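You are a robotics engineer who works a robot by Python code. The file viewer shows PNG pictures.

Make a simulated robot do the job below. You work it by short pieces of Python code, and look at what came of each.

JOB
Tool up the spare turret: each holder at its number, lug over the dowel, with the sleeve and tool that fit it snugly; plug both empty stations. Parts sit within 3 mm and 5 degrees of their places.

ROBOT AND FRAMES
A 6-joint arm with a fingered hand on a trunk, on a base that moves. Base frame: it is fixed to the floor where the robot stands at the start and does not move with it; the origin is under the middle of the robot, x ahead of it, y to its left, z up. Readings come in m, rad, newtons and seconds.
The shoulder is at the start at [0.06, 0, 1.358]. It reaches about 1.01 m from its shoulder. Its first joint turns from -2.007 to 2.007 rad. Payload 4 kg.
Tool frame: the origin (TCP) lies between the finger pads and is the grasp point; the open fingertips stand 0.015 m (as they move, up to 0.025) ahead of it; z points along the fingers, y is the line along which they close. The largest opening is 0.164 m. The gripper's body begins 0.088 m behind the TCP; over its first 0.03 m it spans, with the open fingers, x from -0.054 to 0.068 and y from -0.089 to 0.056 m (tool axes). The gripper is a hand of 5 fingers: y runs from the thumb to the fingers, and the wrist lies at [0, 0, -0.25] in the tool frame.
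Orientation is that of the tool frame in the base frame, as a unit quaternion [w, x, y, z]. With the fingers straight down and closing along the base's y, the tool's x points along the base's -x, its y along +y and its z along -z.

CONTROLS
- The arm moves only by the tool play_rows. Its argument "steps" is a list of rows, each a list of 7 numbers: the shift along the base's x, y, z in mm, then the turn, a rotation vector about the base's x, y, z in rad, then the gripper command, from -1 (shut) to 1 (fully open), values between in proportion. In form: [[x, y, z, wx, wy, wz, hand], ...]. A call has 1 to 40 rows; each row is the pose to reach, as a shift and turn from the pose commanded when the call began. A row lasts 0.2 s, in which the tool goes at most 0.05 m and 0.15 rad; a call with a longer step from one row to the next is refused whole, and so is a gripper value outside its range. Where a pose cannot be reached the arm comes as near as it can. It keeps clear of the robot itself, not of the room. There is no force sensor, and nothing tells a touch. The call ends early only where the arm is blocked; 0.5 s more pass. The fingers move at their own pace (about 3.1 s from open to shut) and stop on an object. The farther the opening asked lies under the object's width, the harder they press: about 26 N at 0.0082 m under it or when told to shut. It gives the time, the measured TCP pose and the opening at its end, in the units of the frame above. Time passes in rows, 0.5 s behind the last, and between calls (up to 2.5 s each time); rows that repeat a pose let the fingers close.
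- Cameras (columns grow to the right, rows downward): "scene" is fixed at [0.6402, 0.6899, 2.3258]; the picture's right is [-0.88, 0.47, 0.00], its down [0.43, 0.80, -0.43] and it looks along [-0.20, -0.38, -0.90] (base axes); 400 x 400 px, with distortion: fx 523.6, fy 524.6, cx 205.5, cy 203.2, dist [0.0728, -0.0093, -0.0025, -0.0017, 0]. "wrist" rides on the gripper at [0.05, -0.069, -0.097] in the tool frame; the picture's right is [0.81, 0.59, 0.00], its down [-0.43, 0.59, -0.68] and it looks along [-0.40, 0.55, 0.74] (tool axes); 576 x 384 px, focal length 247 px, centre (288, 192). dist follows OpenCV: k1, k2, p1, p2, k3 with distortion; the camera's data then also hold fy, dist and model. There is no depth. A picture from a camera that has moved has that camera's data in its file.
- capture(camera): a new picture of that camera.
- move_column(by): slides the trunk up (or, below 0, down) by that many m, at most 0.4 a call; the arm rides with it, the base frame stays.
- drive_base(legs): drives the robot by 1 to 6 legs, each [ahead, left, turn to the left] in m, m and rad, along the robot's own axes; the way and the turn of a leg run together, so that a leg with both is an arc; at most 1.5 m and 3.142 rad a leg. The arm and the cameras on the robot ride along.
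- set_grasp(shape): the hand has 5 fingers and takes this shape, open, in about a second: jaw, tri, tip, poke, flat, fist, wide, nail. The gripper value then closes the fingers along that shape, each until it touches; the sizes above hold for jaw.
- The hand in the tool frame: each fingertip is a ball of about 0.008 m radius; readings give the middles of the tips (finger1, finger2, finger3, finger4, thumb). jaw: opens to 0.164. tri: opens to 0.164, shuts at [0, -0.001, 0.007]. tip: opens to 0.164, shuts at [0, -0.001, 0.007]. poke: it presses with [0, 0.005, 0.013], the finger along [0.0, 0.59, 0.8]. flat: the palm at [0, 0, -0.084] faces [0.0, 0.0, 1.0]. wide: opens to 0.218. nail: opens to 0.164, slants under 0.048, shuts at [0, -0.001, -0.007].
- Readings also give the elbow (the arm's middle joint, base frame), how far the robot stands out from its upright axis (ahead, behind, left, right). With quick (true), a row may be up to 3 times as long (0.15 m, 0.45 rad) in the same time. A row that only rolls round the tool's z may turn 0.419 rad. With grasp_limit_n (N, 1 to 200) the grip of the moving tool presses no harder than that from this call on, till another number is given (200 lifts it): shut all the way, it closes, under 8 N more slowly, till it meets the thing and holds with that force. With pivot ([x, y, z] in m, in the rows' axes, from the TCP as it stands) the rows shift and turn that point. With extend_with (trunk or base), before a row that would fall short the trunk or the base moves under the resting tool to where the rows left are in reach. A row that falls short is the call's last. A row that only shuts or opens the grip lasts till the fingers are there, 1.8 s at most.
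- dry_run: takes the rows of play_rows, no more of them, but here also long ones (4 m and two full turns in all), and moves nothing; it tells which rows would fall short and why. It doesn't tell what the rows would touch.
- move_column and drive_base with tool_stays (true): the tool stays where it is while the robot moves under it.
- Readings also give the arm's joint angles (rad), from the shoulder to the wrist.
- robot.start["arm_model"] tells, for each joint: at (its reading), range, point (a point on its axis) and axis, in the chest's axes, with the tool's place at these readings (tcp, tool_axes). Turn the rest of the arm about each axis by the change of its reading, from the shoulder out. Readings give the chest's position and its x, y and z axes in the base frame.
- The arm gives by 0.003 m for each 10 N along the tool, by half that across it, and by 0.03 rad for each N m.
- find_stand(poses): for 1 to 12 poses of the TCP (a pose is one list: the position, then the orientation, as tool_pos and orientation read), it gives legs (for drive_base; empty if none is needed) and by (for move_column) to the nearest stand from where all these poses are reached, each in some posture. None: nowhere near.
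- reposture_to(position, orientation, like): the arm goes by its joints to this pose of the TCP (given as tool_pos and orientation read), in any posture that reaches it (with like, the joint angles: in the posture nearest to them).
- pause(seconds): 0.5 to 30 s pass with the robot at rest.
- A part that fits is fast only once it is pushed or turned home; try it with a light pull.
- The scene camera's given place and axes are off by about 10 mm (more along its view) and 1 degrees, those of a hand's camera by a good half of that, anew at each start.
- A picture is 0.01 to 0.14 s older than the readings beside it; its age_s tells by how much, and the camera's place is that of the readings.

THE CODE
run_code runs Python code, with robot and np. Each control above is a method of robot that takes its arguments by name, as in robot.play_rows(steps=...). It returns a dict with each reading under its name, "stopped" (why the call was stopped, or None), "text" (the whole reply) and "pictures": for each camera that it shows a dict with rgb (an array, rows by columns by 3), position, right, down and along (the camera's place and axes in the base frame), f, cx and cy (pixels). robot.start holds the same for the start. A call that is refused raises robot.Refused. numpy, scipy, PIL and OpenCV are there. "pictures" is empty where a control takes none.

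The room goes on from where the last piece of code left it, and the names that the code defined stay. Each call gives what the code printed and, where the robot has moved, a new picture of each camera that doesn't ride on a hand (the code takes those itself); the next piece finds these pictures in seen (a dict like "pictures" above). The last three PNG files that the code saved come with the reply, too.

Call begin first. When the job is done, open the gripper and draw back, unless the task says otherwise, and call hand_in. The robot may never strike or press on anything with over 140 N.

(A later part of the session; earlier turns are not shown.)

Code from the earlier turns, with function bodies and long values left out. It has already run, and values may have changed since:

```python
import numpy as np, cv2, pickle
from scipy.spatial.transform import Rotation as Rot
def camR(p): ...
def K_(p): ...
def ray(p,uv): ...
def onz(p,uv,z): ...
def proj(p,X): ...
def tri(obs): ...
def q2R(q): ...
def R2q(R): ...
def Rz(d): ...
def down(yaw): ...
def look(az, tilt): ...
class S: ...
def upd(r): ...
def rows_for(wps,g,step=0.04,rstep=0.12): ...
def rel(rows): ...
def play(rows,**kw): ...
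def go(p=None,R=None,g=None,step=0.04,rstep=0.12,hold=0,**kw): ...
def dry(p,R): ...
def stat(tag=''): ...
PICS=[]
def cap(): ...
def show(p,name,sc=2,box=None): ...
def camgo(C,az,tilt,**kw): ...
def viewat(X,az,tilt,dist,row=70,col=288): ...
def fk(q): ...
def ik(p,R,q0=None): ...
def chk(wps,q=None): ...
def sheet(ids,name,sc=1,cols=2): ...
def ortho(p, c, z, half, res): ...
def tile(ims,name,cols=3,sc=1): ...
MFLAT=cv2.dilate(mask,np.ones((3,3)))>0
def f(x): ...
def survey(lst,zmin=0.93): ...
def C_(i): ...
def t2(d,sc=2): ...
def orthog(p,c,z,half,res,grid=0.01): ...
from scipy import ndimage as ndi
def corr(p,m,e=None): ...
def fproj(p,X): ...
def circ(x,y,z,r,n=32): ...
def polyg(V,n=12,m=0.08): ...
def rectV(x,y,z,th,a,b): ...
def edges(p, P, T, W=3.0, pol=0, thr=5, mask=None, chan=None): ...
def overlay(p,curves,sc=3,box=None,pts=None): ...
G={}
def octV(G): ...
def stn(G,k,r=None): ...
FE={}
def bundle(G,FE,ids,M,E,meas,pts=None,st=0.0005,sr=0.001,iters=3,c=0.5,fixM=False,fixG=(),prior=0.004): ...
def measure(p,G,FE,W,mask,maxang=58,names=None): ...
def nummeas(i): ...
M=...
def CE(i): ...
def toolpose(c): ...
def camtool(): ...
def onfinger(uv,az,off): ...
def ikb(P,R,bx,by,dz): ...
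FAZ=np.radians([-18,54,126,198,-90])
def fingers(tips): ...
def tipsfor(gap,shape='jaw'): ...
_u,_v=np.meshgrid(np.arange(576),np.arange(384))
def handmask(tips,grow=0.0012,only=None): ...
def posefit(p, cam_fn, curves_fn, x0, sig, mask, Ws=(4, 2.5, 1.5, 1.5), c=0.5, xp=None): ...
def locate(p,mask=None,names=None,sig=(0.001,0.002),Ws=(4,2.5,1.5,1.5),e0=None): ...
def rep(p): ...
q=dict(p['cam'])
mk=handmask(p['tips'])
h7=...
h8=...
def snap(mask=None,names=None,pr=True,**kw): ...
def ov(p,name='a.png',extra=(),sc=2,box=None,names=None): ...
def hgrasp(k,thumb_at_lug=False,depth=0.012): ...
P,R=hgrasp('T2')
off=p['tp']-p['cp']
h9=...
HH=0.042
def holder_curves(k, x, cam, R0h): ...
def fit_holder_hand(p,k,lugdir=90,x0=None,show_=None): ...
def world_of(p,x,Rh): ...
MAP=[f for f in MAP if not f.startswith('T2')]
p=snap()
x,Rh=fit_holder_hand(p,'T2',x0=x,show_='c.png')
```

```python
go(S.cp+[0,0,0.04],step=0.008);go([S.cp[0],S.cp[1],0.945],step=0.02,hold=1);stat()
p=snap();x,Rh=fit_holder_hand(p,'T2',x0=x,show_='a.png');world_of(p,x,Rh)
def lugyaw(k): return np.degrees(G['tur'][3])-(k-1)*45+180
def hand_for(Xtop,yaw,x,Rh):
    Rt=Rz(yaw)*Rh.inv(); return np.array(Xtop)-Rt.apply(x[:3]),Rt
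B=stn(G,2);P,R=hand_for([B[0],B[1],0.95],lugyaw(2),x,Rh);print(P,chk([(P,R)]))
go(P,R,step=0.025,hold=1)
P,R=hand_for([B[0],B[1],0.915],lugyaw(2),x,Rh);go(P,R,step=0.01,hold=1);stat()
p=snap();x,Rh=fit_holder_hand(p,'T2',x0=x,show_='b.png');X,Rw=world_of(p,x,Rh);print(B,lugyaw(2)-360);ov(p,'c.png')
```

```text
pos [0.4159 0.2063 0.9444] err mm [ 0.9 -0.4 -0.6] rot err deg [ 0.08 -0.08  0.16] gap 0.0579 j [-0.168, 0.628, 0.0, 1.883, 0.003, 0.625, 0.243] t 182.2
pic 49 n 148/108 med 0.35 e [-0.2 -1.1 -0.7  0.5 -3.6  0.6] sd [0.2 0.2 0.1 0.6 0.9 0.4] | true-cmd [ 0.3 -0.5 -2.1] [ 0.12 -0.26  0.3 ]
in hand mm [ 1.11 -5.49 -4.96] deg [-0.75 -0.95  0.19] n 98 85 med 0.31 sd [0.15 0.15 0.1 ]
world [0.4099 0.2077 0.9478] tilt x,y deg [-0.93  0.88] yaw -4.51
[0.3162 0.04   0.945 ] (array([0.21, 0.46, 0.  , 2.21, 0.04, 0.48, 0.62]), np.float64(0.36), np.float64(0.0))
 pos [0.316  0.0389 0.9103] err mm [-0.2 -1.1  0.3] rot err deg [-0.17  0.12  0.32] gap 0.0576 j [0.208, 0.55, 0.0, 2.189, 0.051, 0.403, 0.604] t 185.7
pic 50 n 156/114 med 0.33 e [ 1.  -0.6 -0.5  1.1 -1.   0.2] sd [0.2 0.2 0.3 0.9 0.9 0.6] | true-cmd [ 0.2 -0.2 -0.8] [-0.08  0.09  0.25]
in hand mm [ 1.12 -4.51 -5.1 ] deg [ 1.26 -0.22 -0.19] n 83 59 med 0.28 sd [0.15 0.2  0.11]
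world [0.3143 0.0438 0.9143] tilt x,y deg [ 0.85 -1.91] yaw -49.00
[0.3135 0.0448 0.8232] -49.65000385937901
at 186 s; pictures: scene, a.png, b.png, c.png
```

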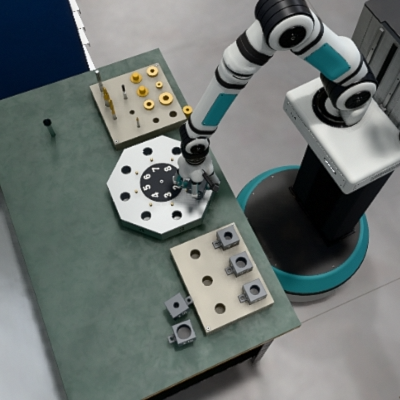

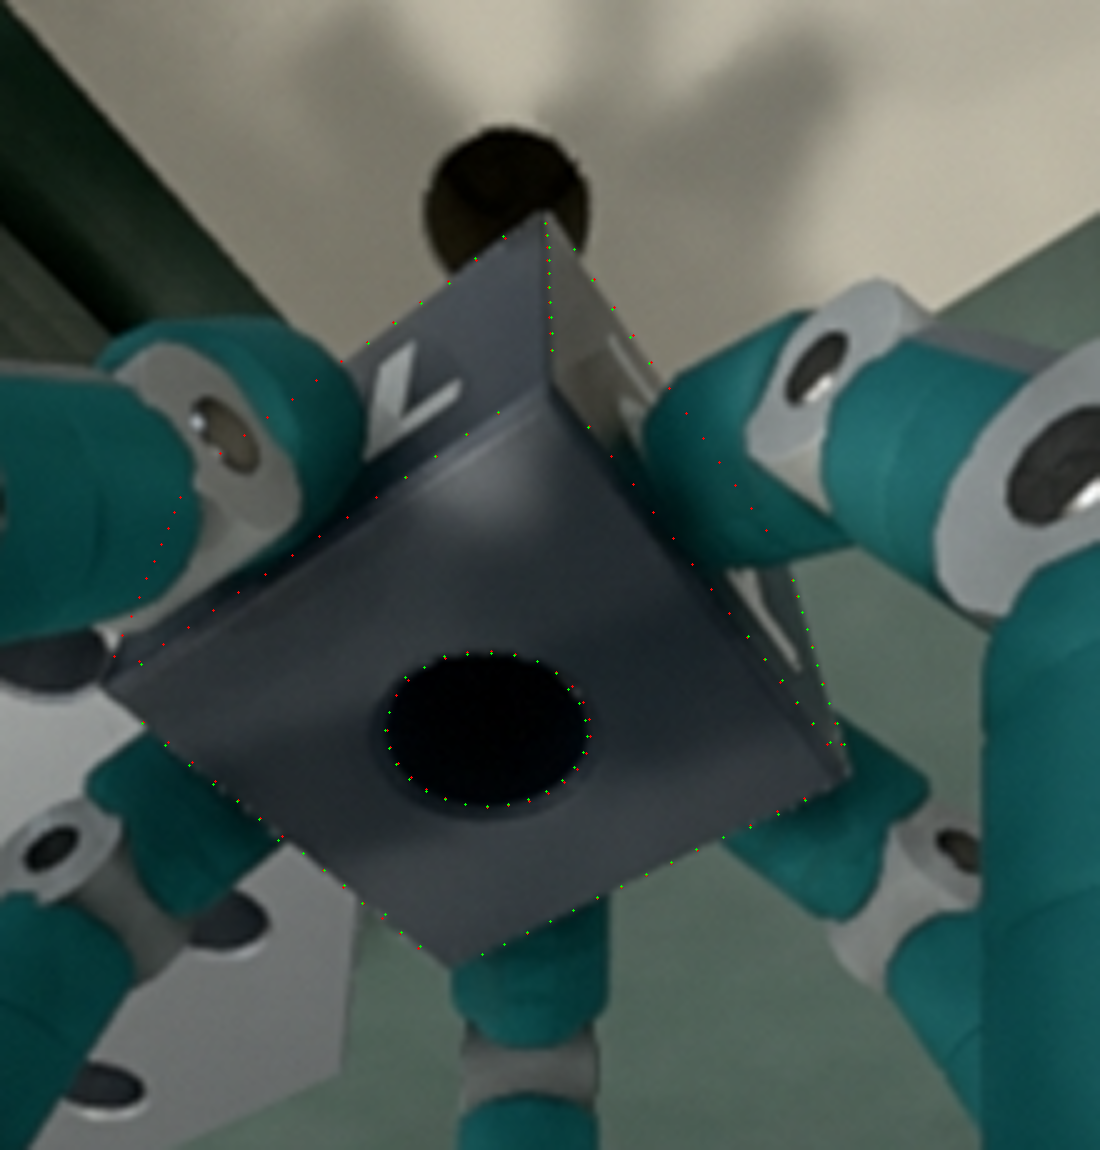

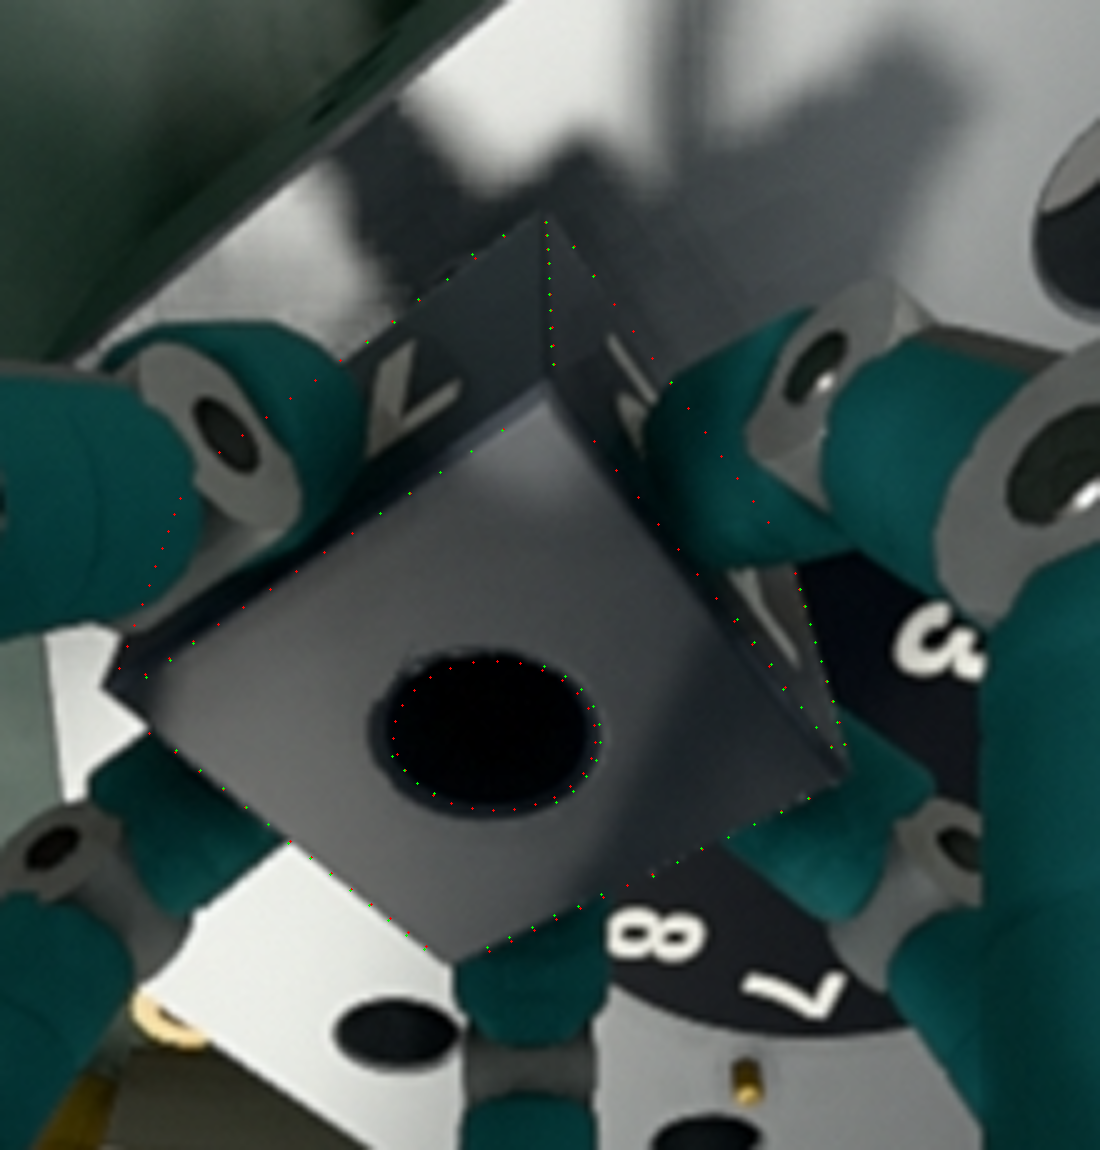

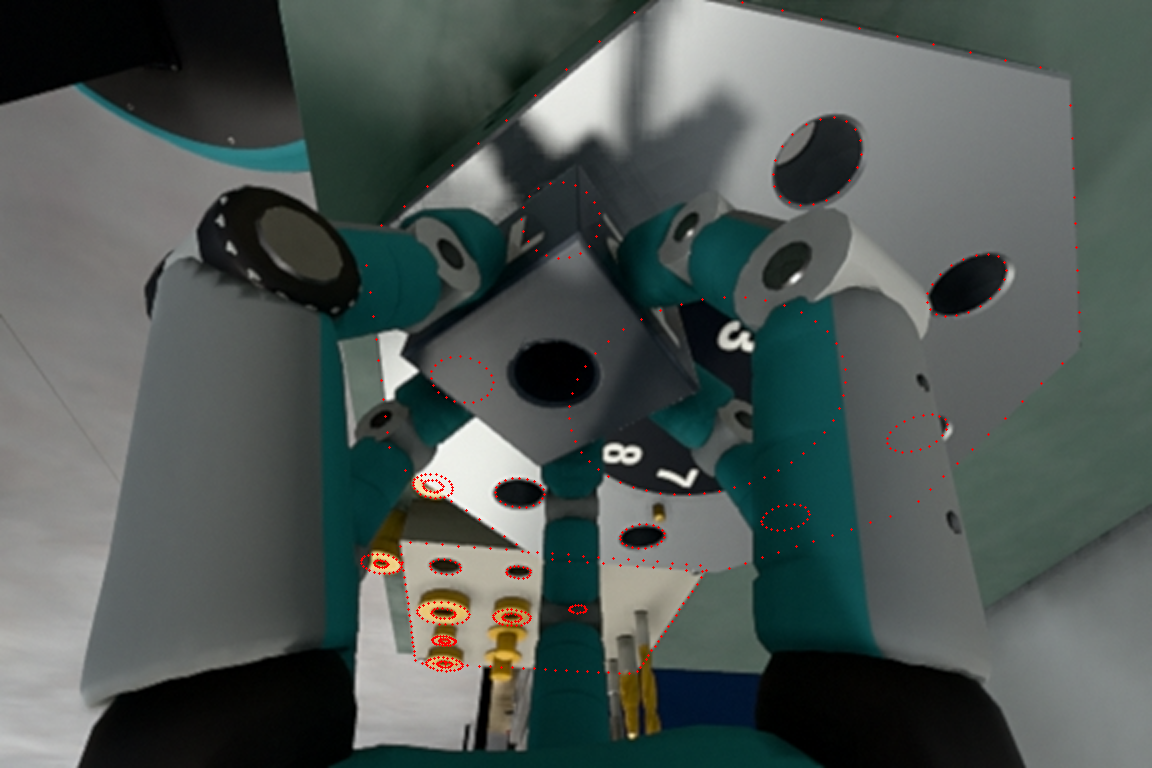

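```python
h9=r'''
HH=0.042;HW=0.027;HC=0.0007
def holder_curves(k,x,cam,R0h):
    R=(Rot.from_rotvec(x[3:6])*R0h).as_matrix();w=HW;c=HC;out=[]
    cl=R.T@(cam['position']-x[:3])
    nr=np.array([[1,0,0],[0,1,0],[-1,0,0],[0,-1,0.]]);fv=nr@cl>w+0.002;ez=np.array([0,0,1.])
    t=np.linspace(-0.82,0.82,18)[:,None]
    for i in range(4):
        n=nr[i];tg=nr[(i+1)%4];T=np.tile(tg,(18,1))
        if not fv[i]:   # far top edge is a silhouette
            a=n*(w-c);b=n*w-ez*c;m=(n+ez)/2**.5
            P=(b if m@(cl-a)>0 else a)+tg*w*t;out.append((P,T,0,np.ones(18,bool),1.))
        else:
            out.append((n*w-ez*(HH-c)+tg*w*t,T,0,np.ones(18,bool),1.))
            out.append((n*(w-c/2)-ez*c/2+tg*w*t,T,0,np.ones(18,bool),0.15))
        n2=nr[i-1];s=np.linspace(0.15,0.85,10)[:,None];T=np.tile(-ez,(10,1))
        out.append(((n+n2)*(w-c/2)-ez*HH*s,T,0,np.ones(10,bool)&(fv[i] or fv[i-1]),1. if fv[i]!=fv[i-1] else 0.3))
    return [(P@R.T+x[:3],T@R.T,pol,sel,None,wt) for P,T,pol,sel,wt in out]
def fit_holder_hand(p,k,z0,lugdir=90,x0=None,show_=None,sz=0.00015,st=0.012,pr=True):
    ct=camtool();ct['rgb']=p['rgb']
    R0h=Rot.from_rotvec([0,0,np.radians(lugdir)])*Rot.from_rotvec([np.pi,0,0])
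    xp=np.array([0,-0.005,z0,0,0,0.]); x0=xp if x0 is None else x0
    mk=handmask(p['tips'],only=[0,4])
    x,info=posefit(p,lambda x:ct,lambda x,c:holder_curves(k,x,c,R0h),x0,[0.004,0.004,sz,st,st,0.05],mk,Ws=(5,3,2,1.5,1.5),xp=xp)
    Rh=Rot.from_rotvec(x[3:6])*R0h
    if show_: show(overlay(ct,[c[0][c[3]] for c in holder_curves(k,x,ct,R0h)],4,(180,40,400,270),info['O']),show_,1)
    if pr: print('in hand mm',np.round(x[:3]*1000,2),'deg',np.round(np.degrees(x[3:]),2),'tip',np.round(1000*(x[:3]+Rh.apply([0,0,-0.084])),2),'n',info['n'],info['inl'],'med %.2f'%info['med'])
    return x,Rh
def world_of(p,x,Rh,L=0.084):
    X=p['tp']+p['tR'].apply(x[:3]);R=p['tR']*Rh;m=R.as_matrix()
    print('world top',X,'tip',X-m[:,2]*L,'tilt x,y deg',np.round(np.degrees(m[:2,2]),2),'yaw %.2f'%np.degrees(np.arctan2(m[1,0],m[0,0])))
    return X,R
'''
open('h9.py','w').write(h9); exec(h9)
for i in(46,47,48,49,50):
    p=PICS[i]; z0={46:p['tp'][2]-0.8401,47:p['tp'][2]-0.8401}.get(i,-0.0053);print(i,z0)
    x,Rh=fit_holder_hand(p,'T2',z0,show_='a.png' if i==50 else None);world_of(p,x,Rh)
    x,Rh=fit_holder_hand(p,'T2',z0,sz=0.003,st=0.05)
```

```text
46 -0.004652370255888938
in hand mm [-1.41 -2.22 -4.54] deg [-0.35 -1.62  1.09] tip [-3.79 -1.73 79.42] n 101 68 med 0.32
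world top [0.4103 0.2065 0.84  ] tip [0.4107 0.2044 0.756 ] tilt x,y deg [-0.25  1.49] yaw -5.67
in hand mm [-1.1 -2.7 -5.2] deg [-0.7   0.42 -0.06] tip [-0.49 -1.67 78.79] n 98 79 med 0.30
47 -0.005499884160221735
in hand mm [ 0.02 -4.24 -5.63] deg [-0.55 -0.15  0.58] tip [-0.21 -3.43 78.36] n 71 60 med 0.12
world top [0.4099 0.207  0.8402] tip [0.4105 0.2067 0.7562] tilt x,y deg [-0.37  0.18] yaw -5.17
in hand mm [ 0.57 -4.15 -5.13] deg [-0.76 -2.83  0.87] tip [-3.59 -3.08 78.76] n 78 56 med 0.34
48 -0.0053
in hand mm [ 0.57 -4.73 -5.6 ] deg [ 0.03  0.41 -0.42] tip [ 1.17 -4.77 78.4 ] n 82 58 med 0.29
world top [0.4096 0.2079 0.8535] tip [0.4099 0.2089 0.7695] tilt x,y deg [-0.24 -0.7 ] yaw -4.15
in hand mm [ 1.46 -6.03 -6.68] deg [-0.64 -0.68 -0.06] tip [ 0.47 -5.1  77.31] n 87 70 med 0.31
49 -0.0053
in hand mm [ 0.93 -4.72 -5.35] deg [ 0.5  -0.65 -0.04] tip [-0.03 -5.46 78.64] n 86 65 med 0.33
world top [0.4106 0.2075 0.9482] tip [0.4102 0.2068 0.8642] tilt x,y deg [0.29 0.49] yaw -4.28
in hand mm [ 1.04 -4.68 -5.41] deg [ 0.68 -0.85  0.04] tip [-0.21 -5.67 78.57] n 86 69 med 0.31
50 -0.0053
in hand mm [ 1.15 -5.52 -5.58] deg [-0.48 -0.03 -0.55] tip [ 1.1  -4.82 78.42] n 75 57 med 0.34
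world top [0.3136 0.0446 0.9148] tip [0.3143 0.0457 0.8308] tilt x,y deg [-0.43 -0.72] yaw -48.66
in hand mm [ 1.51 -5.89 -6.05] deg [-0.44 -0.15 -0.14] tip [ 1.29 -5.24 77.95] n 79 64 med 0.21
at 186 s; pictures: a.png
```

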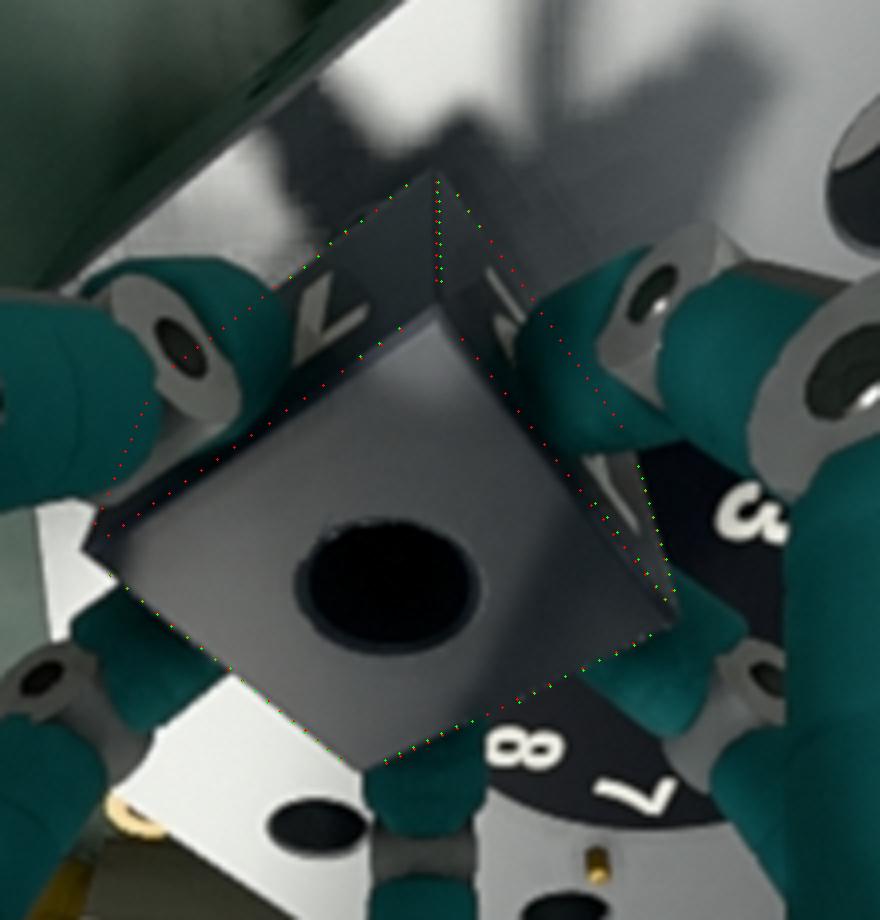

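```python
x=np.array([0.0010,-0.0052,-0.0053,*np.radians([-0.2,-0.3,-0.2])]);R0h=Rot.from_rotvec([0,0,np.pi/2])*Rot.from_rotvec([np.pi,0,0]);Rh=Rot.from_rotvec(x[3:])*R0h
def heldmask(p,pts):
    m=handmask(p['tips']).astype(np.uint8);u=fproj(camtool(),pts);cv2.fillConvexPoly(m,cv2.convexHull(u.round().astype(np.int32)),1)
    return cv2.dilate(m,np.ones((5,5)))>0
def hbox(x,Rh):
    V=rectV(0,0,0,0,HW,HW);return Rh.apply(np.vstack([V,V-[0,0,HH],circ(0,0,-0.084,0.0145,12)[0]]))+x[:3]
def align(Pt,Rt,hull,tol=0.00035,n=3,gain=0.8,keepz=False):
    for it in range(n+1):
        p=cap();locate(p,heldmask(p,hull));d=Pt-p['tp'];dr=(Rt*p['tR'].inv()).as_rotvec()
        if keepz: d[2]=0
        print(f"  pic {p['id']} inl {p['info']['inl']} off mm",np.round(-d*1000,2),'deg',np.round(-np.degrees(dr),2))
        if np.linalg.norm(d[:2])<tol and np.linalg.norm(dr)<np.radians(0.45) or it==n: return p
        go(S.cp+gain*d,Rot.from_rotvec(gain*dr)*S.cR,hold=1)
P,R=hand_for([B[0],B[1],0.9105],lugyaw(2),x,Rh)
go(S.cp+[0,0,-0.004],hold=1)
p=align(P,R,hbox(x,Rh))
go(S.cp+[0,0,-0.009],step=0.0015,hold=1);stat()
p=cap();locate(p,heldmask(p,hbox(x,Rh)));rep(p);x1,Rh1=fit_holder_hand(p,'T2',-0.0053,x0=x,sz=0.001,show_='a.png');world_of(p,x1,Rh1);print(B)
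```

```text
pic 51 inl 93 off mm [ 0.12  0.03 -0.18] deg [ 0.8  -0.04  0.7 ]
  pic 52 inl 91 off mm [ 0.11 -0.69  0.69] deg [ 0.26  0.23 -0.12]
  pic 53 inl 93 off mm [ 0.17  0.1  -0.82] deg [-0.14 -0.22 -0.16]
 pos [0.3155 0.041  0.896 ] err mm [-0.5  0.5 -0.5] rot err deg [-0.33  0.04 -0.09] gap 0.0579 j [0.195, 0.585, 0.0, 2.187, 0.007, 0.365, 0.67] t 189.6
pic 54 n 121/88 med 0.31 e [-0.7  0.  -0.8  3.5  0.  -0.4] sd [0.2 0.2 0.3 1.1 0.9 0.7] | true-cmd [ 0.1 -0.6 -1.2] [-0.06  0.11 -0.  ]
in hand mm [ 1.3  -5.78 -5.68] deg [-0.46 -0.3  -0.32] tip [ 0.86 -5.1  78.32] n 84 57 med 0.29
world top [0.3133 0.0452 0.9011] tip [0.3138 0.0448 0.8171] tilt x,y deg [-0.36  0.27] yaw -49.60
[0.3135 0.0448 0.8232]
at 190 s; pictures: scene, a.png
```

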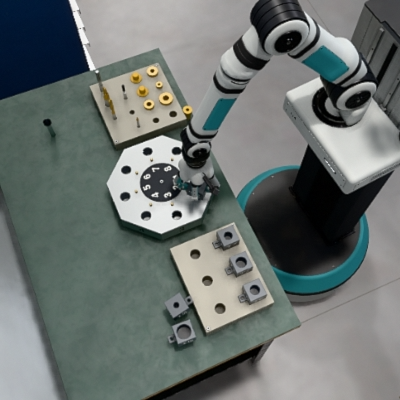

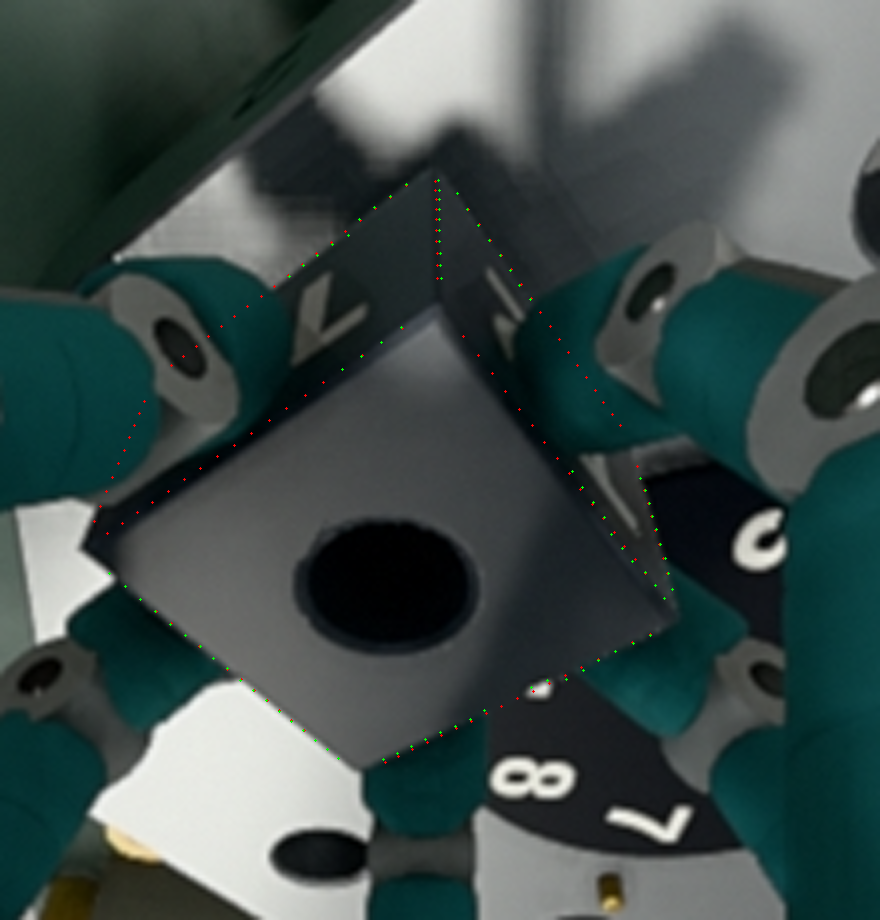

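```python
def hstate(k,x,Rh,show_=None,lugdir=90):
    p=cap();locate(p,heldmask(p,hbox(x,Rh)));rep(p);x1,Rh1=fit_holder_hand(p,k,x[2],lugdir,x0=x,sz=0.001,show_=show_);X,_=world_of(p,x1,Rh1);return p,X
for dz in(-0.018,-0.010,-0.0085):
    go(S.cp+[0,0,dz],step=0.002,hold=1);p,X=hstate('T2',x,Rh)
    if (p['tp']-p['cp'])[2]>0.001: print('resist');break
ov(p)
```

```text
pic 55 n 89/60 med 0.28 e [-0.2 -0.2 -0.7  3.4 -1.9 -2.3] sd [0.2 0.2 0.3 1.3 1.  0.8] | true-cmd [-0.2 -0.4 -0.4] [-0.09 -0.03 -0.13]
in hand mm [ 1.38 -5.84 -5.92] deg [0.28 0.06 0.53] tip [ 1.47 -6.25 78.08] n 71 55 med 0.25
world top [0.313  0.0455 0.8841] tip [0.3135 0.0462 0.8001] tilt x,y deg [-0.3  -0.49] yaw -50.59
pic 56 n 82/61 med 0.25 e [-1.4 -1.1 -0.   1.7 -2.9 -0.7] sd [0.2 0.2 0.3 1.2 0.9 0.8] | true-cmd [-0.2 -0.3 -1.4] [-0.12 -0.13 -0.19]
in hand mm [ 0.83 -5.62 -5.4 ] deg [-0.08  0.58  0.11] tip [ 1.68 -5.51 78.6 ] n 73 53 med 0.21
world top [0.3128 0.045  0.8725] tip [0.3143 0.0458 0.7885] tilt x,y deg [-1.02 -0.52] yaw -50.23
pic 57 n 68/48 med 0.25 e [-0.3 -0.2 -0.7  2.9 -4.3 -0.6] sd [0.2 0.2 0.3 1.3 0.9 0.8] | true-cmd [ 0.  -0.3  0.5] [-0.09 -0.07 -0.2 ]
in hand mm [ 0.3  -5.35 -4.99] deg [-0.39  0.79 -0.58] tip [ 1.45 -4.79 79.  ] n 69 60 med 0.23
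world top [0.3128 0.0445 0.8655] tip [0.3147 0.0452 0.7815] tilt x,y deg [-1.33 -0.45] yaw -49.55
at 194 s; pictures: scene, a.png
```

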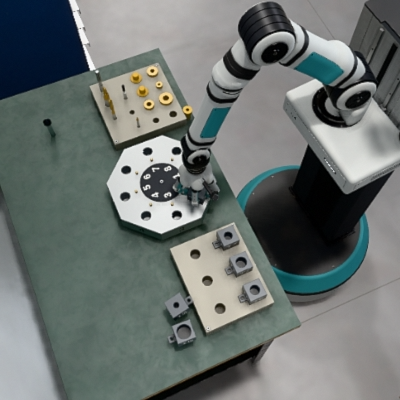

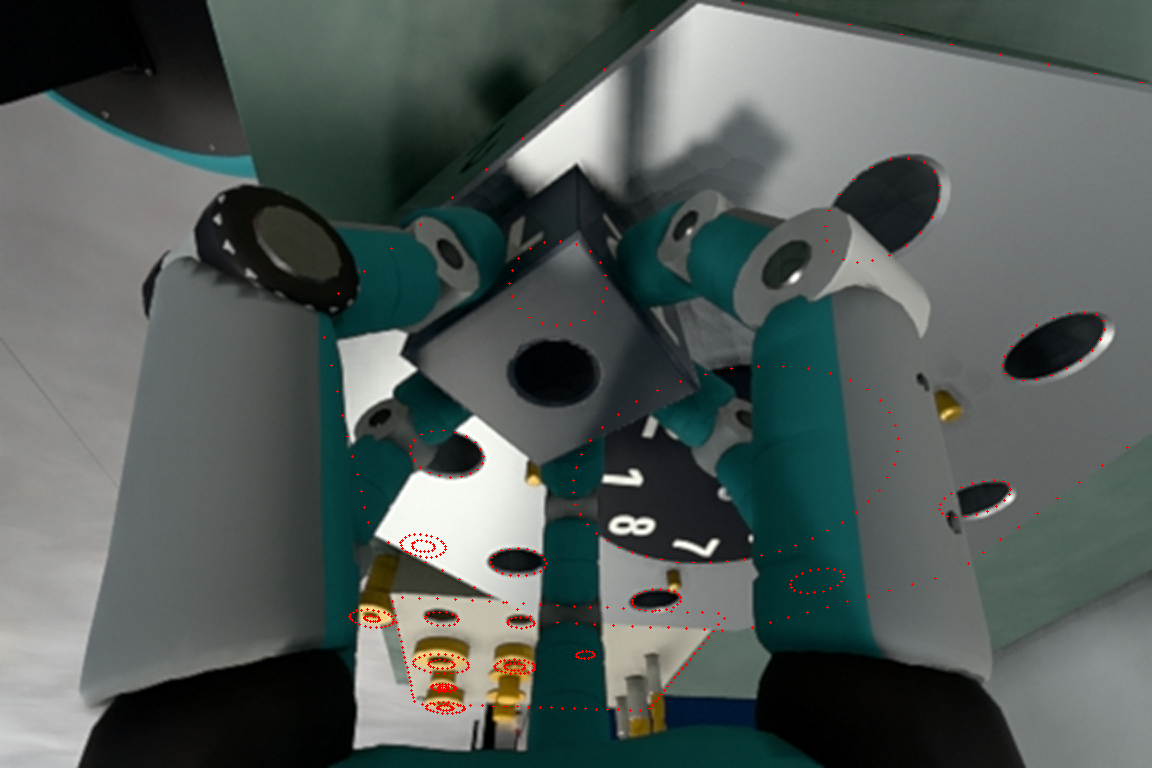

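```python
go(S.cp+[0,0,-0.0015],hold=1);p,X=hstate('T2',x,Rh)
go(S.cp+[0,0,0.0015]);go(g=-0.1,hold=2);stat();go(S.cp+[0,0,0.03],step=0.01);go(S.cp+[0,0,0.05],step=0.025)
G['T2']=np.array([B[0],B[1],0.8655,np.radians(lugyaw(2)),G['T2'][4]])
upd(robot.set_grasp(shape='flat'))
ids2=survey([((0.335,0.02,0.85),0,20,0.2,70),((0.335,0.02,0.85),-90,10,0.22,65)])
for i in ids2: locate(PICS[i],MFLAT);rep(PICS[i])
tile([ov(PICS[i],None,[FE['T2sq'][0](G)[0],FE['T2b'][0](G)[0]],2,(0,0,576,250)) for i in ids2],'a.png',1)
```

```text
pic 58 n 68/49 med 0.23 e [-0.3 -0.2 -0.7  2.8 -4.4 -0.8] sd [0.2 0.2 0.3 1.3 0.9 0.8] | true-cmd [ 0.  -0.4  1.9] [-0.11 -0.04 -0.22]
in hand mm [ 0.28 -5.4  -5.09] deg [-0.37  0.93 -0.58] tip [ 1.65 -4.86 78.9 ] n 76 62 med 0.18
world top [0.3128 0.0445 0.8655] tip [0.3148 0.0453 0.7815] tilt x,y deg [-1.4  -0.55] yaw -49.57
 pos [0.3156 0.0396 0.8593] err mm [-0.4 -0.9 -0.7] rot err deg [-0.15  0.22 -0.09] gap 0.0753 j [0.199, 0.686, 0.0, 2.154, 0.017, 0.297, 0.658] t 197.2
too low [0.3954 0.02   0.9298]
[59]
pic 59 n 135/119 med 0.20 e [ 0.5 -0.2  0.9  0.1  0.1 -2.3] sd [0.3 0.3 0.2 1.2 1.  0.7] | true-cmd [-0.4  0.4  0.7] [ 0.26  0.04 -0.13]
at 201 s; pictures: scene, a.png
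```

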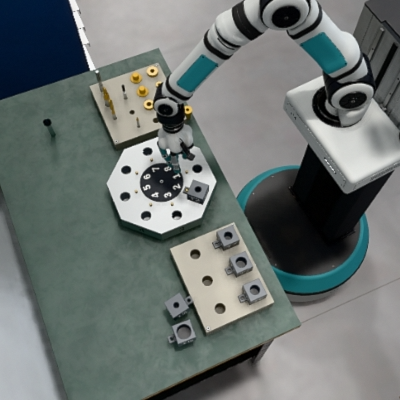

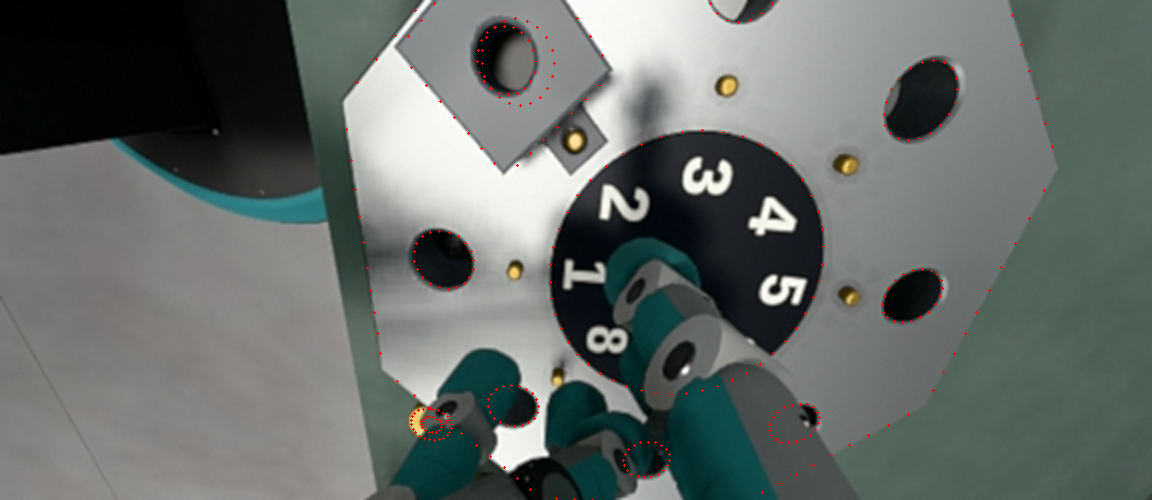

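```python
def hgrasp(k,thumb_at_lug=False,depth=0.012,o=0.0037):
    x,y,z,th,_=G[k];a=th+(np.pi if thumb_at_lug else 0)
    return np.array([x+o*np.cos(a),y+o*np.sin(a),z-depth+0.007]),down(np.degrees(a)-90)
MAP=[f for f in MAP if f!='b2']
def align(Pt,Rt,hull=None,tol=0.00035,n=3,gain=0.8,keepz=False,rtol=0.45):
    for it in range(n+1):
        p=cap();locate(p,heldmask(p,hull) if hull is not None else None);d=Pt-p['tp'];dr=(Rt*p['tR'].inv()).as_rotvec()
        if keepz: d[2]=0
        print(f"  pic {p['id']} inl {p['info']['inl']} off mm",np.round(-d*1000,2),'deg',np.round(-np.degrees(dr),2))
        if np.linalg.norm(d[:2])<tol and abs(d[2])<0.0012 and np.linalg.norm(dr)<np.radians(rtol) or it==n: return p
        assert np.linalg.norm(d)<0.006
        go(S.cp+gain*d,Rot.from_rotvec(gain*dr)*S.cR,hold=1)
P,R=hgrasp('T5',True);print(P,chk([(P+[0,0,0.1],R),(P,R)]))
go([S.cp[0],S.cp[1],0.97]);go(P+[0,0,0.12],R)
upd(robot.set_grasp(shape='tri'));go(g=-0.13,hold=1)
go(P+[0,0,0.024],R,step=0.02,hold=1);p=align(P+[0,0,0.024],R,tol=0.0006)
go(S.cp+[0,0,-0.024],step=0.005,hold=1);p=align(P,R,n=0);ov(p);stat()
```

```text
[0.5401 0.3295 0.8296] (array([-0.33,  1.2 ,  0.  ,  1.13, -0.  ,  0.81,  0.23]), np.float64(0.49), np.float64(0.0))
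  pic 60 inl 50 off mm [-0.64  0.39 -1.4 ] deg [ 0.08 -0.08 -0.14]
  pic 61 inl 52 off mm [-0.09  0.5  -0.58] deg [ 0.12 -0.06 -0.13]
  pic 62 inl 40 off mm [ 0.77 -0.7  -0.56] deg [ 0.04 -0.02 -0.11]
 pos [0.5404 0.3296 0.8299] err mm [-0.2  0.4 -0.8] rot err deg [ 0.06 -0.07 -0.26] gap 0.0719 j [-0.319, 1.19, 0.0, 1.14, 0.003, 0.81, 0.222] t 212.3
at 212 s; pictures: scene, a.png
```

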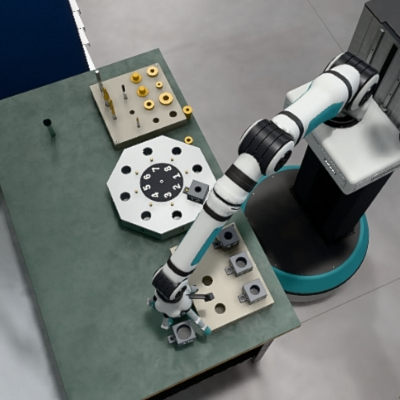

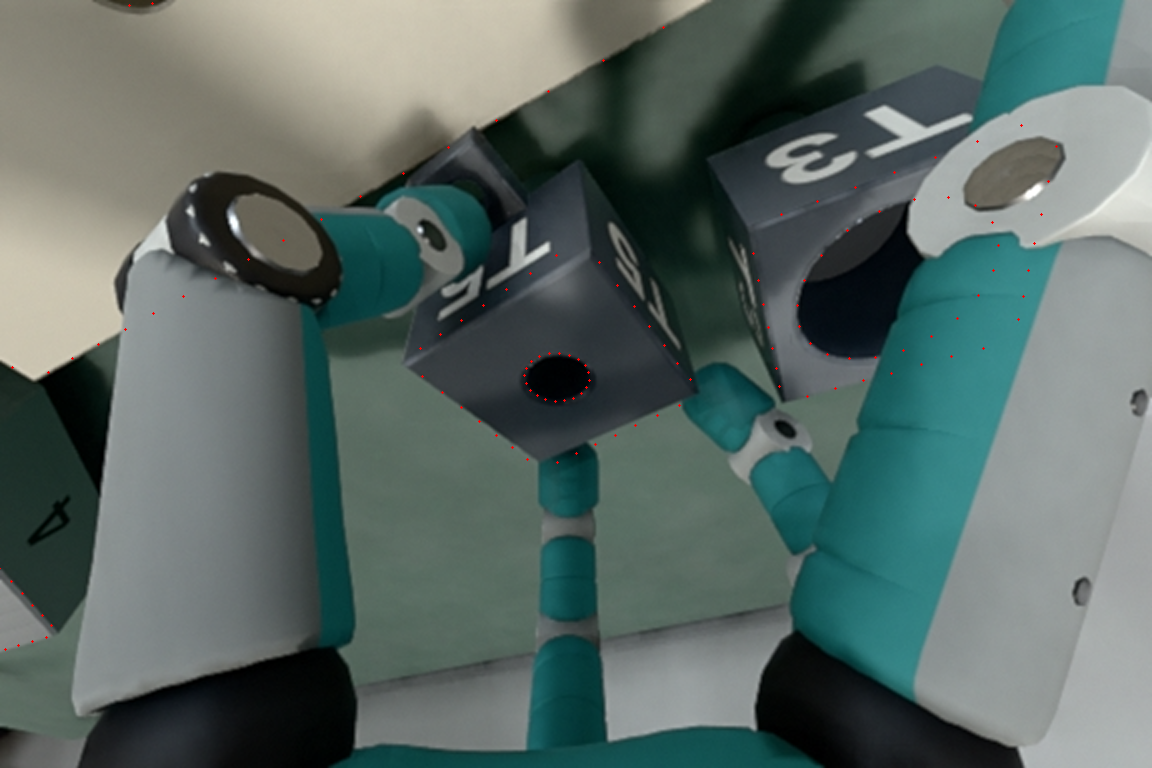

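```python
MAP=[f for f in MAP if not f.startswith('T5')]
p0=PICS[-1];x,Rh=fit_holder_hand(p0,'T5',-0.0053,-90,sz=0.002,st=0.002,show_='a.png')
go(S.cp+[0.0003,0.0005,0.0003]);go(g=-1,hold=2);stat();print(S.r['fingertips'])
p=cap();x,Rh=fit_holder_hand(p,'T5',x[2],-90,sz=0.0005,st=0.03,show_='b.png')
go(S.cp+[0,0,0.02],step=0.005);go(S.cp+[-0.01,-0.02,0.09],step=0.02,hold=1);stat();print(S.r['fingertips'])
go([0.43,0.28,0.945],step=0.025,hold=1)
p=snap();x,Rh=fit_holder_hand(p,'T5',x[2],-90,x0=x,sz=0.0005,st=0.03,show_='c.png');world_of(p,x,Rh)
```

```text
in hand mm [ 1.52 -6.99 -6.45] deg [-0.01  0.02  1.42] tip [ 1.55 -6.99 77.55] n 90 73 med 0.24
 pos [0.54   0.33   0.8291] err mm [-0.9  0.3 -1.9] rot err deg [ 0.06  0.1  -0.26] gap 0.0563 j [-0.319, 1.189, 0.0, 1.141, 0.003, 0.812, 0.222] t 215.3
[[0.0925, -0.0299, 0.004], [0.0171, 0.0276, 0.0048], [-0.0165, 0.0269, 0.007], [-0.0933, -0.0309, 0.003], [0.0, -0.0365, 0.0057]]
in hand mm [ 0.96 -3.27 -5.84] deg [5.3  0.6  0.46] tip [  1.86 -11.02  77.79] n 109 101 med 0.13
 pos [0.531  0.3107 0.9415] err mm [0.1 1.  0.5] rot err deg [-0.11  0.25 -0.1 ] gap 0.0551 j [-0.297, 0.932, 0.0, 1.312, 0.0, 0.899, 0.201] t 218.1
[[0.089, -0.029, 0.0059], [0.0168, 0.0262, 0.0068], [-0.0172, 0.0247, 0.0053], [-0.0889, -0.0293, 0.0053], [0.0008, -0.0376, 0.0055]]
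pic 64 n 62/53 med 0.19 e [-0.2 -0.   1.  -0.4  0.1 -1.3] sd [0.4 0.3 0.2 1.1 1.6 0.8] | true-cmd [-0.2  0.5  0.6] [-0.09  0.2  -0.31]
in hand mm [ 1.27 -4.7  -4.31] deg [ 3.48 -0.87  0.32] tip [ 0.01 -9.8  79.52] n 101 87 med 0.20
world top [0.425  0.2813 0.9499] tip [0.4196 0.2794 0.8661] tilt x,y deg [3.65 1.34] yaw -174.98
at 220 s; pictures: scene, a.png, b.png, c.png
```

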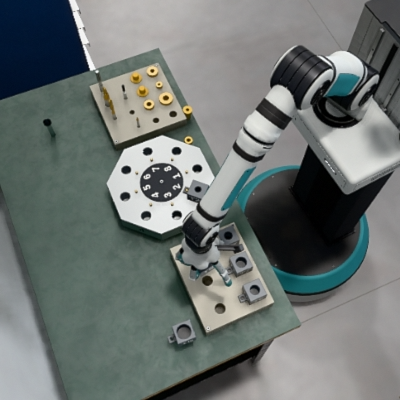

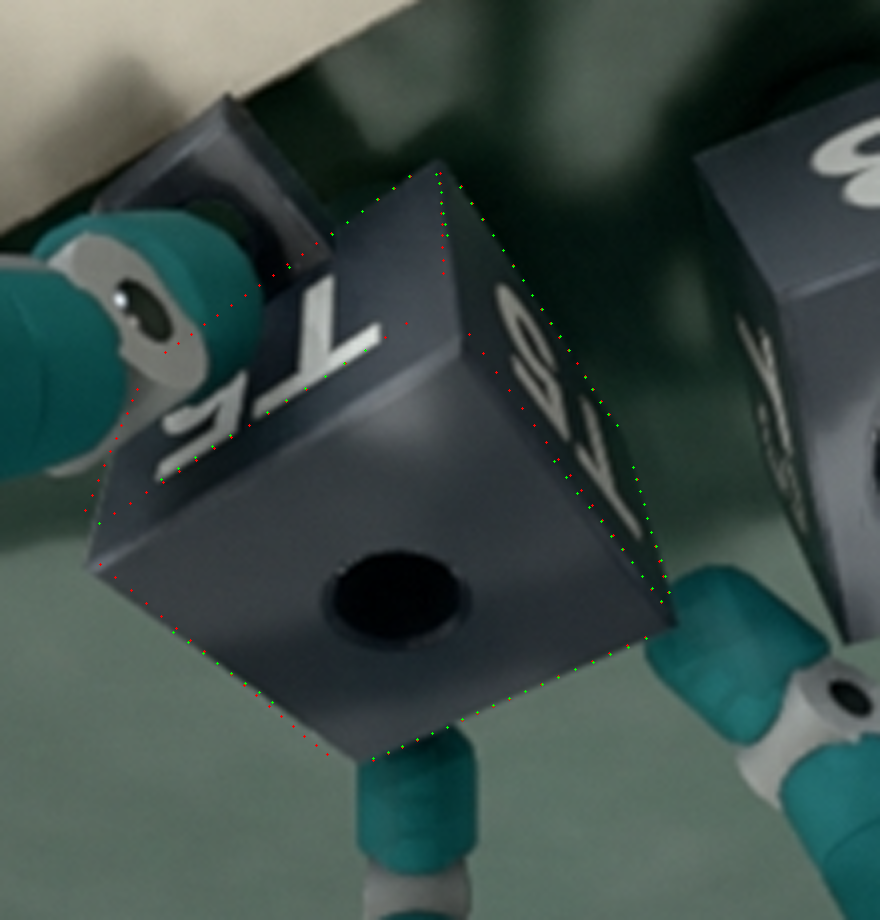

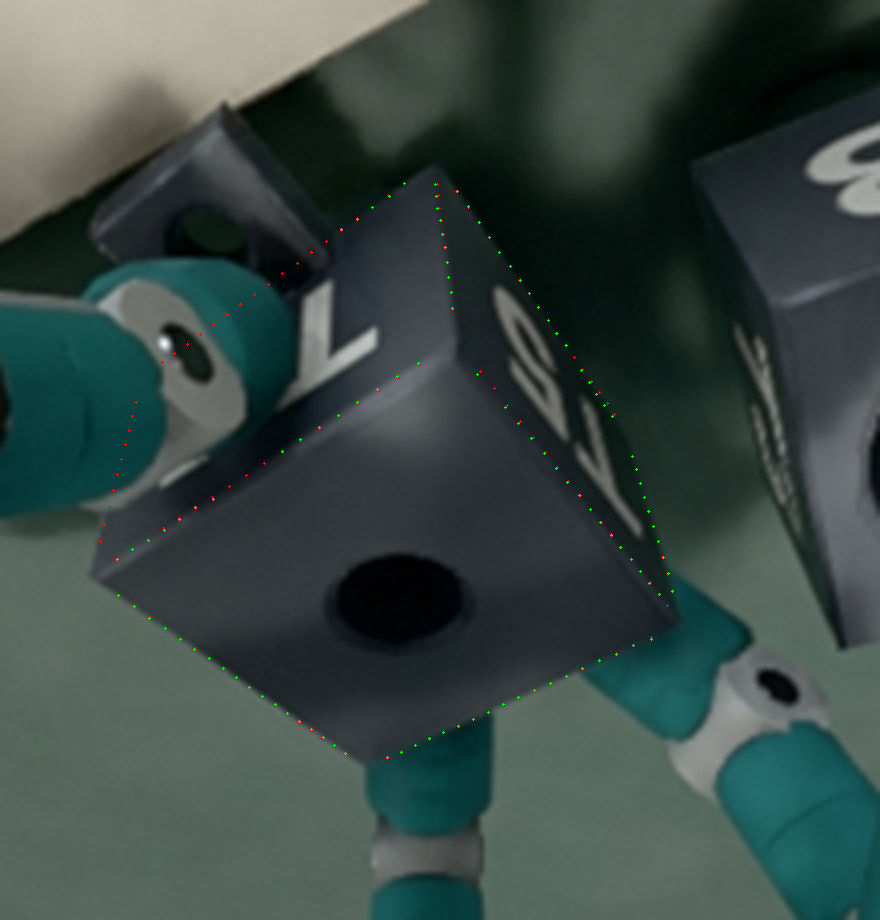

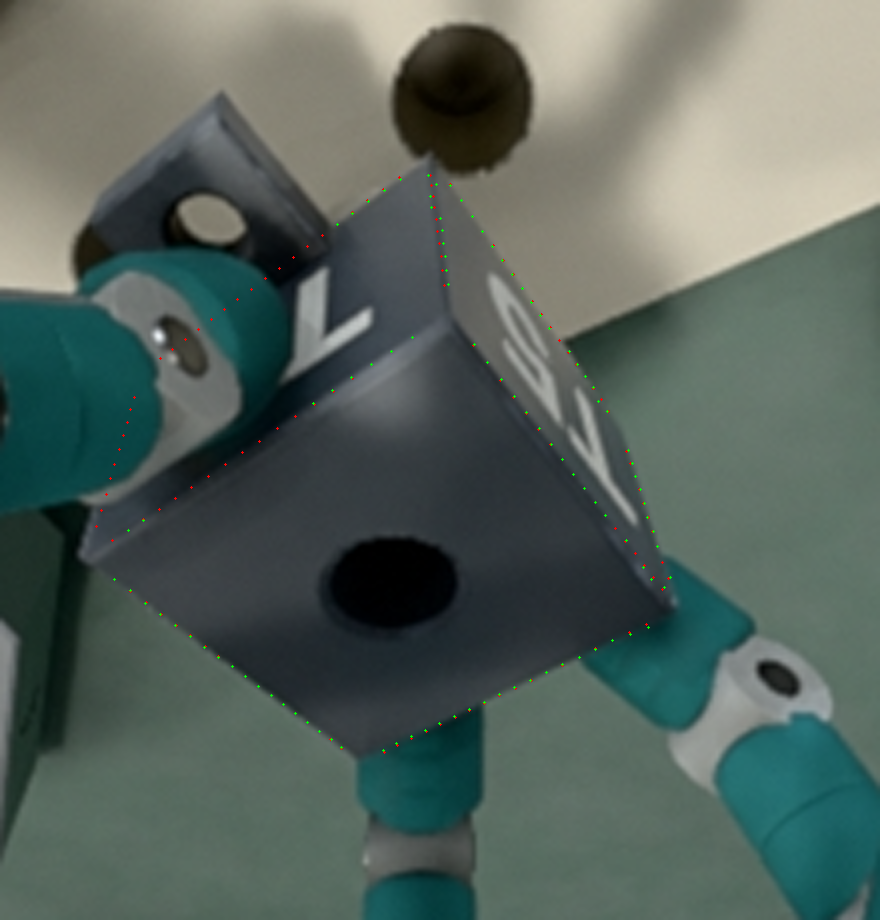

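```python
_hc=holder_curves
h10=r'''
def edges(p,P,T,W=3.0,pol=0,thr=5,mask=None,chan=None):
    uv=fproj(p,P); t=fproj(p,P+T*1e-4)-uv; t/=np.linalg.norm(t,axis=1,keepdims=True)+1e-12
    n=np.stack([-t[:,1],t[:,0]],1)
    s=np.arange(-W-1,W+1.01,0.25)
    im=p['rgb'].astype(np.float32)
    if isinstance(chan,str): im=(25*np.log(im.mean(2)+6))[...,None].astype(np.float32)
    elif callable(chan): im=chan(im)[...,None].astype(np.float32)
    elif chan is not None: im=(im@np.array(chan,np.float32))[...,None]
    acc=0
    for d in(-0.8,0,0.8):
        g=(uv[:,None]+s[None,:,None]*n[:,None]+d*t[:,None]).astype(np.float32)
        a=cv2.remap(im,g[...,0],g[...,1],cv2.INTER_CUBIC); acc=acc+a.reshape(len(uv),len(s),-1)/3
    D=ndi.gaussian_filter1d(acc,2,axis=1,order=1,mode='nearest')*4
    G=np.sqrt((D**2).mean(2))
    if pol: G=G*(np.sign(D.mean(2))==pol)
    k=G[:,4:-4].argmax(1)+4; i=np.arange(len(uv))
    a,b,c=G[i,k-1],G[i,k],G[i,k+1]
    ok=(b>thr)&(b>=a)&(b>=c)&(k>4)&(k<len(s)-5)
    off=s[k]+0.25*0.5*(a-c)/(a-2*b+c-1e-9)
    o=uv+off[:,None]*n
    H,Wd=p['rgb'].shape[:2]
    ins=(uv[:,0]>3)&(uv[:,0]<Wd-4)&(uv[:,1]>3)&(uv[:,1]<H-4); ok&=ins
    if mask is not None: ok&=~mask[np.clip(uv[:,1].round().astype(int),0,H-1),np.clip(uv[:,0].round().astype(int),0,Wd-1)]
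    return ok,o,n,b
BORE=dict(T5=.008,T2=.010,T7=.0125,T6=.014,T1=.016,T3=.020)
def holder_curves2(k,x,cam,R0h):
    out=_hc(k,x,cam,R0h);R=(Rot.from_rotvec(x[3:6])*R0h).as_matrix()
    P,T=circ(0,0,-0.0012,BORE[k]+x[6],28)
    out.append((P@R.T+x[:3],T@R.T,1,np.ones(28,bool),None,1.,'log'));return out
def fit_holder_hand(p,k,z0,lugdir=90,x0=None,show_=None,sz=0.00015,st=0.012,pr=True):
    ct=camtool();ct['rgb']=p['rgb']
    R0h=Rot.from_rotvec([0,0,np.radians(lugdir)])*Rot.from_rotvec([np.pi,0,0])
    xp=np.array([0,-0.005,z0,0,0,0.,0]); x0=xp if x0 is None else np.r_[x0[:6],0]
    mk=handmask(p['tips'],only=[0,4])
    x,info=posefit(p,lambda x:ct,lambda x,c:holder_curves2(k,x,c,R0h),x0,[0.004,0.004,sz,st,st,0.05,0.0005],mk,Ws=(4,3,2,1.5,1.5),xp=xp)
    Rh=Rot.from_rotvec(x[3:6])*R0h
    if show_: show(overlay(ct,[c[0][c[3]] for c in holder_curves2(k,x,ct,R0h)],4,(180,40,400,270),info['O']),show_,1)
    if pr: print('in hand mm',np.round(x[:3]*1000,2),'deg',np.round(np.degrees(x[3:6]),2),'tip',np.round(1000*(x[:3]+Rh.apply([0,0,-0.084])),2),'dr %.2f'%(x[6]*1000),'n',info['n'],info['inl'],'med %.2f'%info['med'])
    return x[:6],Rh
'''
open('h10.py','w').write(h10); exec(h10)
x5=x.copy()
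for i in(46,47,48,49,50,54,57):
    fit_holder_hand(PICS[i],'T2',-0.0053,sz=0.002,st=0.05)
print('T5');xs=[]
for i in (62,63,64): x,Rh=fit_holder_hand(PICS[i],'T5',-0.005,-90,x0=x5,sz=0.002,st=0.08)
B=stn(G,5);xs=[x]
for Q in([0.54,0.15,0.96],[0.45,0.02,0.96],[B[0],B[1],0.95]):
    P,R=hand_for(Q,lugyaw(5),x,Rh);go(P,R,step=0.025,hold=1);p=cap();x1,_=fit_holder_hand(p,'T5',-0.005,-90,x0=x,sz=0.002,st=0.08,show_='a.png');xs.append(x1)
```

```text
in hand mm [-0.98 -2.44 -5.27] deg [-0.15  0.22  0.09] tip [-0.66 -2.22 78.73] dr -0.02 n 121 105 med 0.29
in hand mm [ 0.02 -3.54 -5.16] deg [ 0.31 -1.64  0.95] tip [-2.38 -4.01 78.8 ] dr 0.06 n 95 76 med 0.21
in hand mm [ 1.5  -5.92 -7.27] deg [ 0.81 -0.33 -0.14] tip [ 1.01 -7.11 76.72] dr -0.07 n 115 88 med 0.29
in hand mm [ 0.37 -5.08 -5.3 ] deg [-0.21  0.29 -0.79] tip [ 0.79 -4.77 78.7 ] dr 0.06 n 111 92 med 0.20
in hand mm [ 0.79 -5.45 -5.86] deg [ 0.17  1.1  -0.27] tip [ 2.4  -5.71 78.12] dr 0.07 n 99 78 med 0.24
in hand mm [ 0.45 -5.28 -5.35] deg [ 0.1   1.1  -0.74] tip [ 2.06 -5.44 78.64] dr 0.08 n 104 81 med 0.33
in hand mm [ 0.28 -4.95 -4.98] deg [ 0.32  0.83 -0.42] tip [ 1.49 -5.43 79.01] dr 0.09 n 104 84 med 0.23
T5
in hand mm [ 0.66 -3.43 -6.03] deg [6.55 1.53 1.6 ] tip [  3.03 -12.97  77.39] dr -0.08 n 128 102 med 0.29
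in hand mm [ 0.52 -2.73 -5.82] deg [6.29 1.41 0.53] tip [  2.62 -11.92  77.65] dr -0.04 n 131 98 med 0.25
in hand mm [ 0.35 -4.01 -3.97] deg [4.36 0.58 0.04] tip [  1.2  -10.39  79.78] dr 0.02 n 119 101 med 0.21
in hand mm [ 0.31 -4.4  -3.63] deg [4.26 0.8  0.44] tip [  1.51 -10.64  80.13] dr 0.03 n 103 94 med 0.18
in hand mm [ 0.53 -4.72 -3.76] deg [4.38 0.6  1.02] tip [  1.47 -11.12  79.99] dr 0.04 n 121 100 med 0.25
in hand mm [ 0.71 -4.75 -3.5 ] deg [4.32 0.06 0.58] tip [  0.83 -11.08  80.26] dr 0.04 n 114 86 med 0.17
at 226 s; pictures: scene, a.png
```

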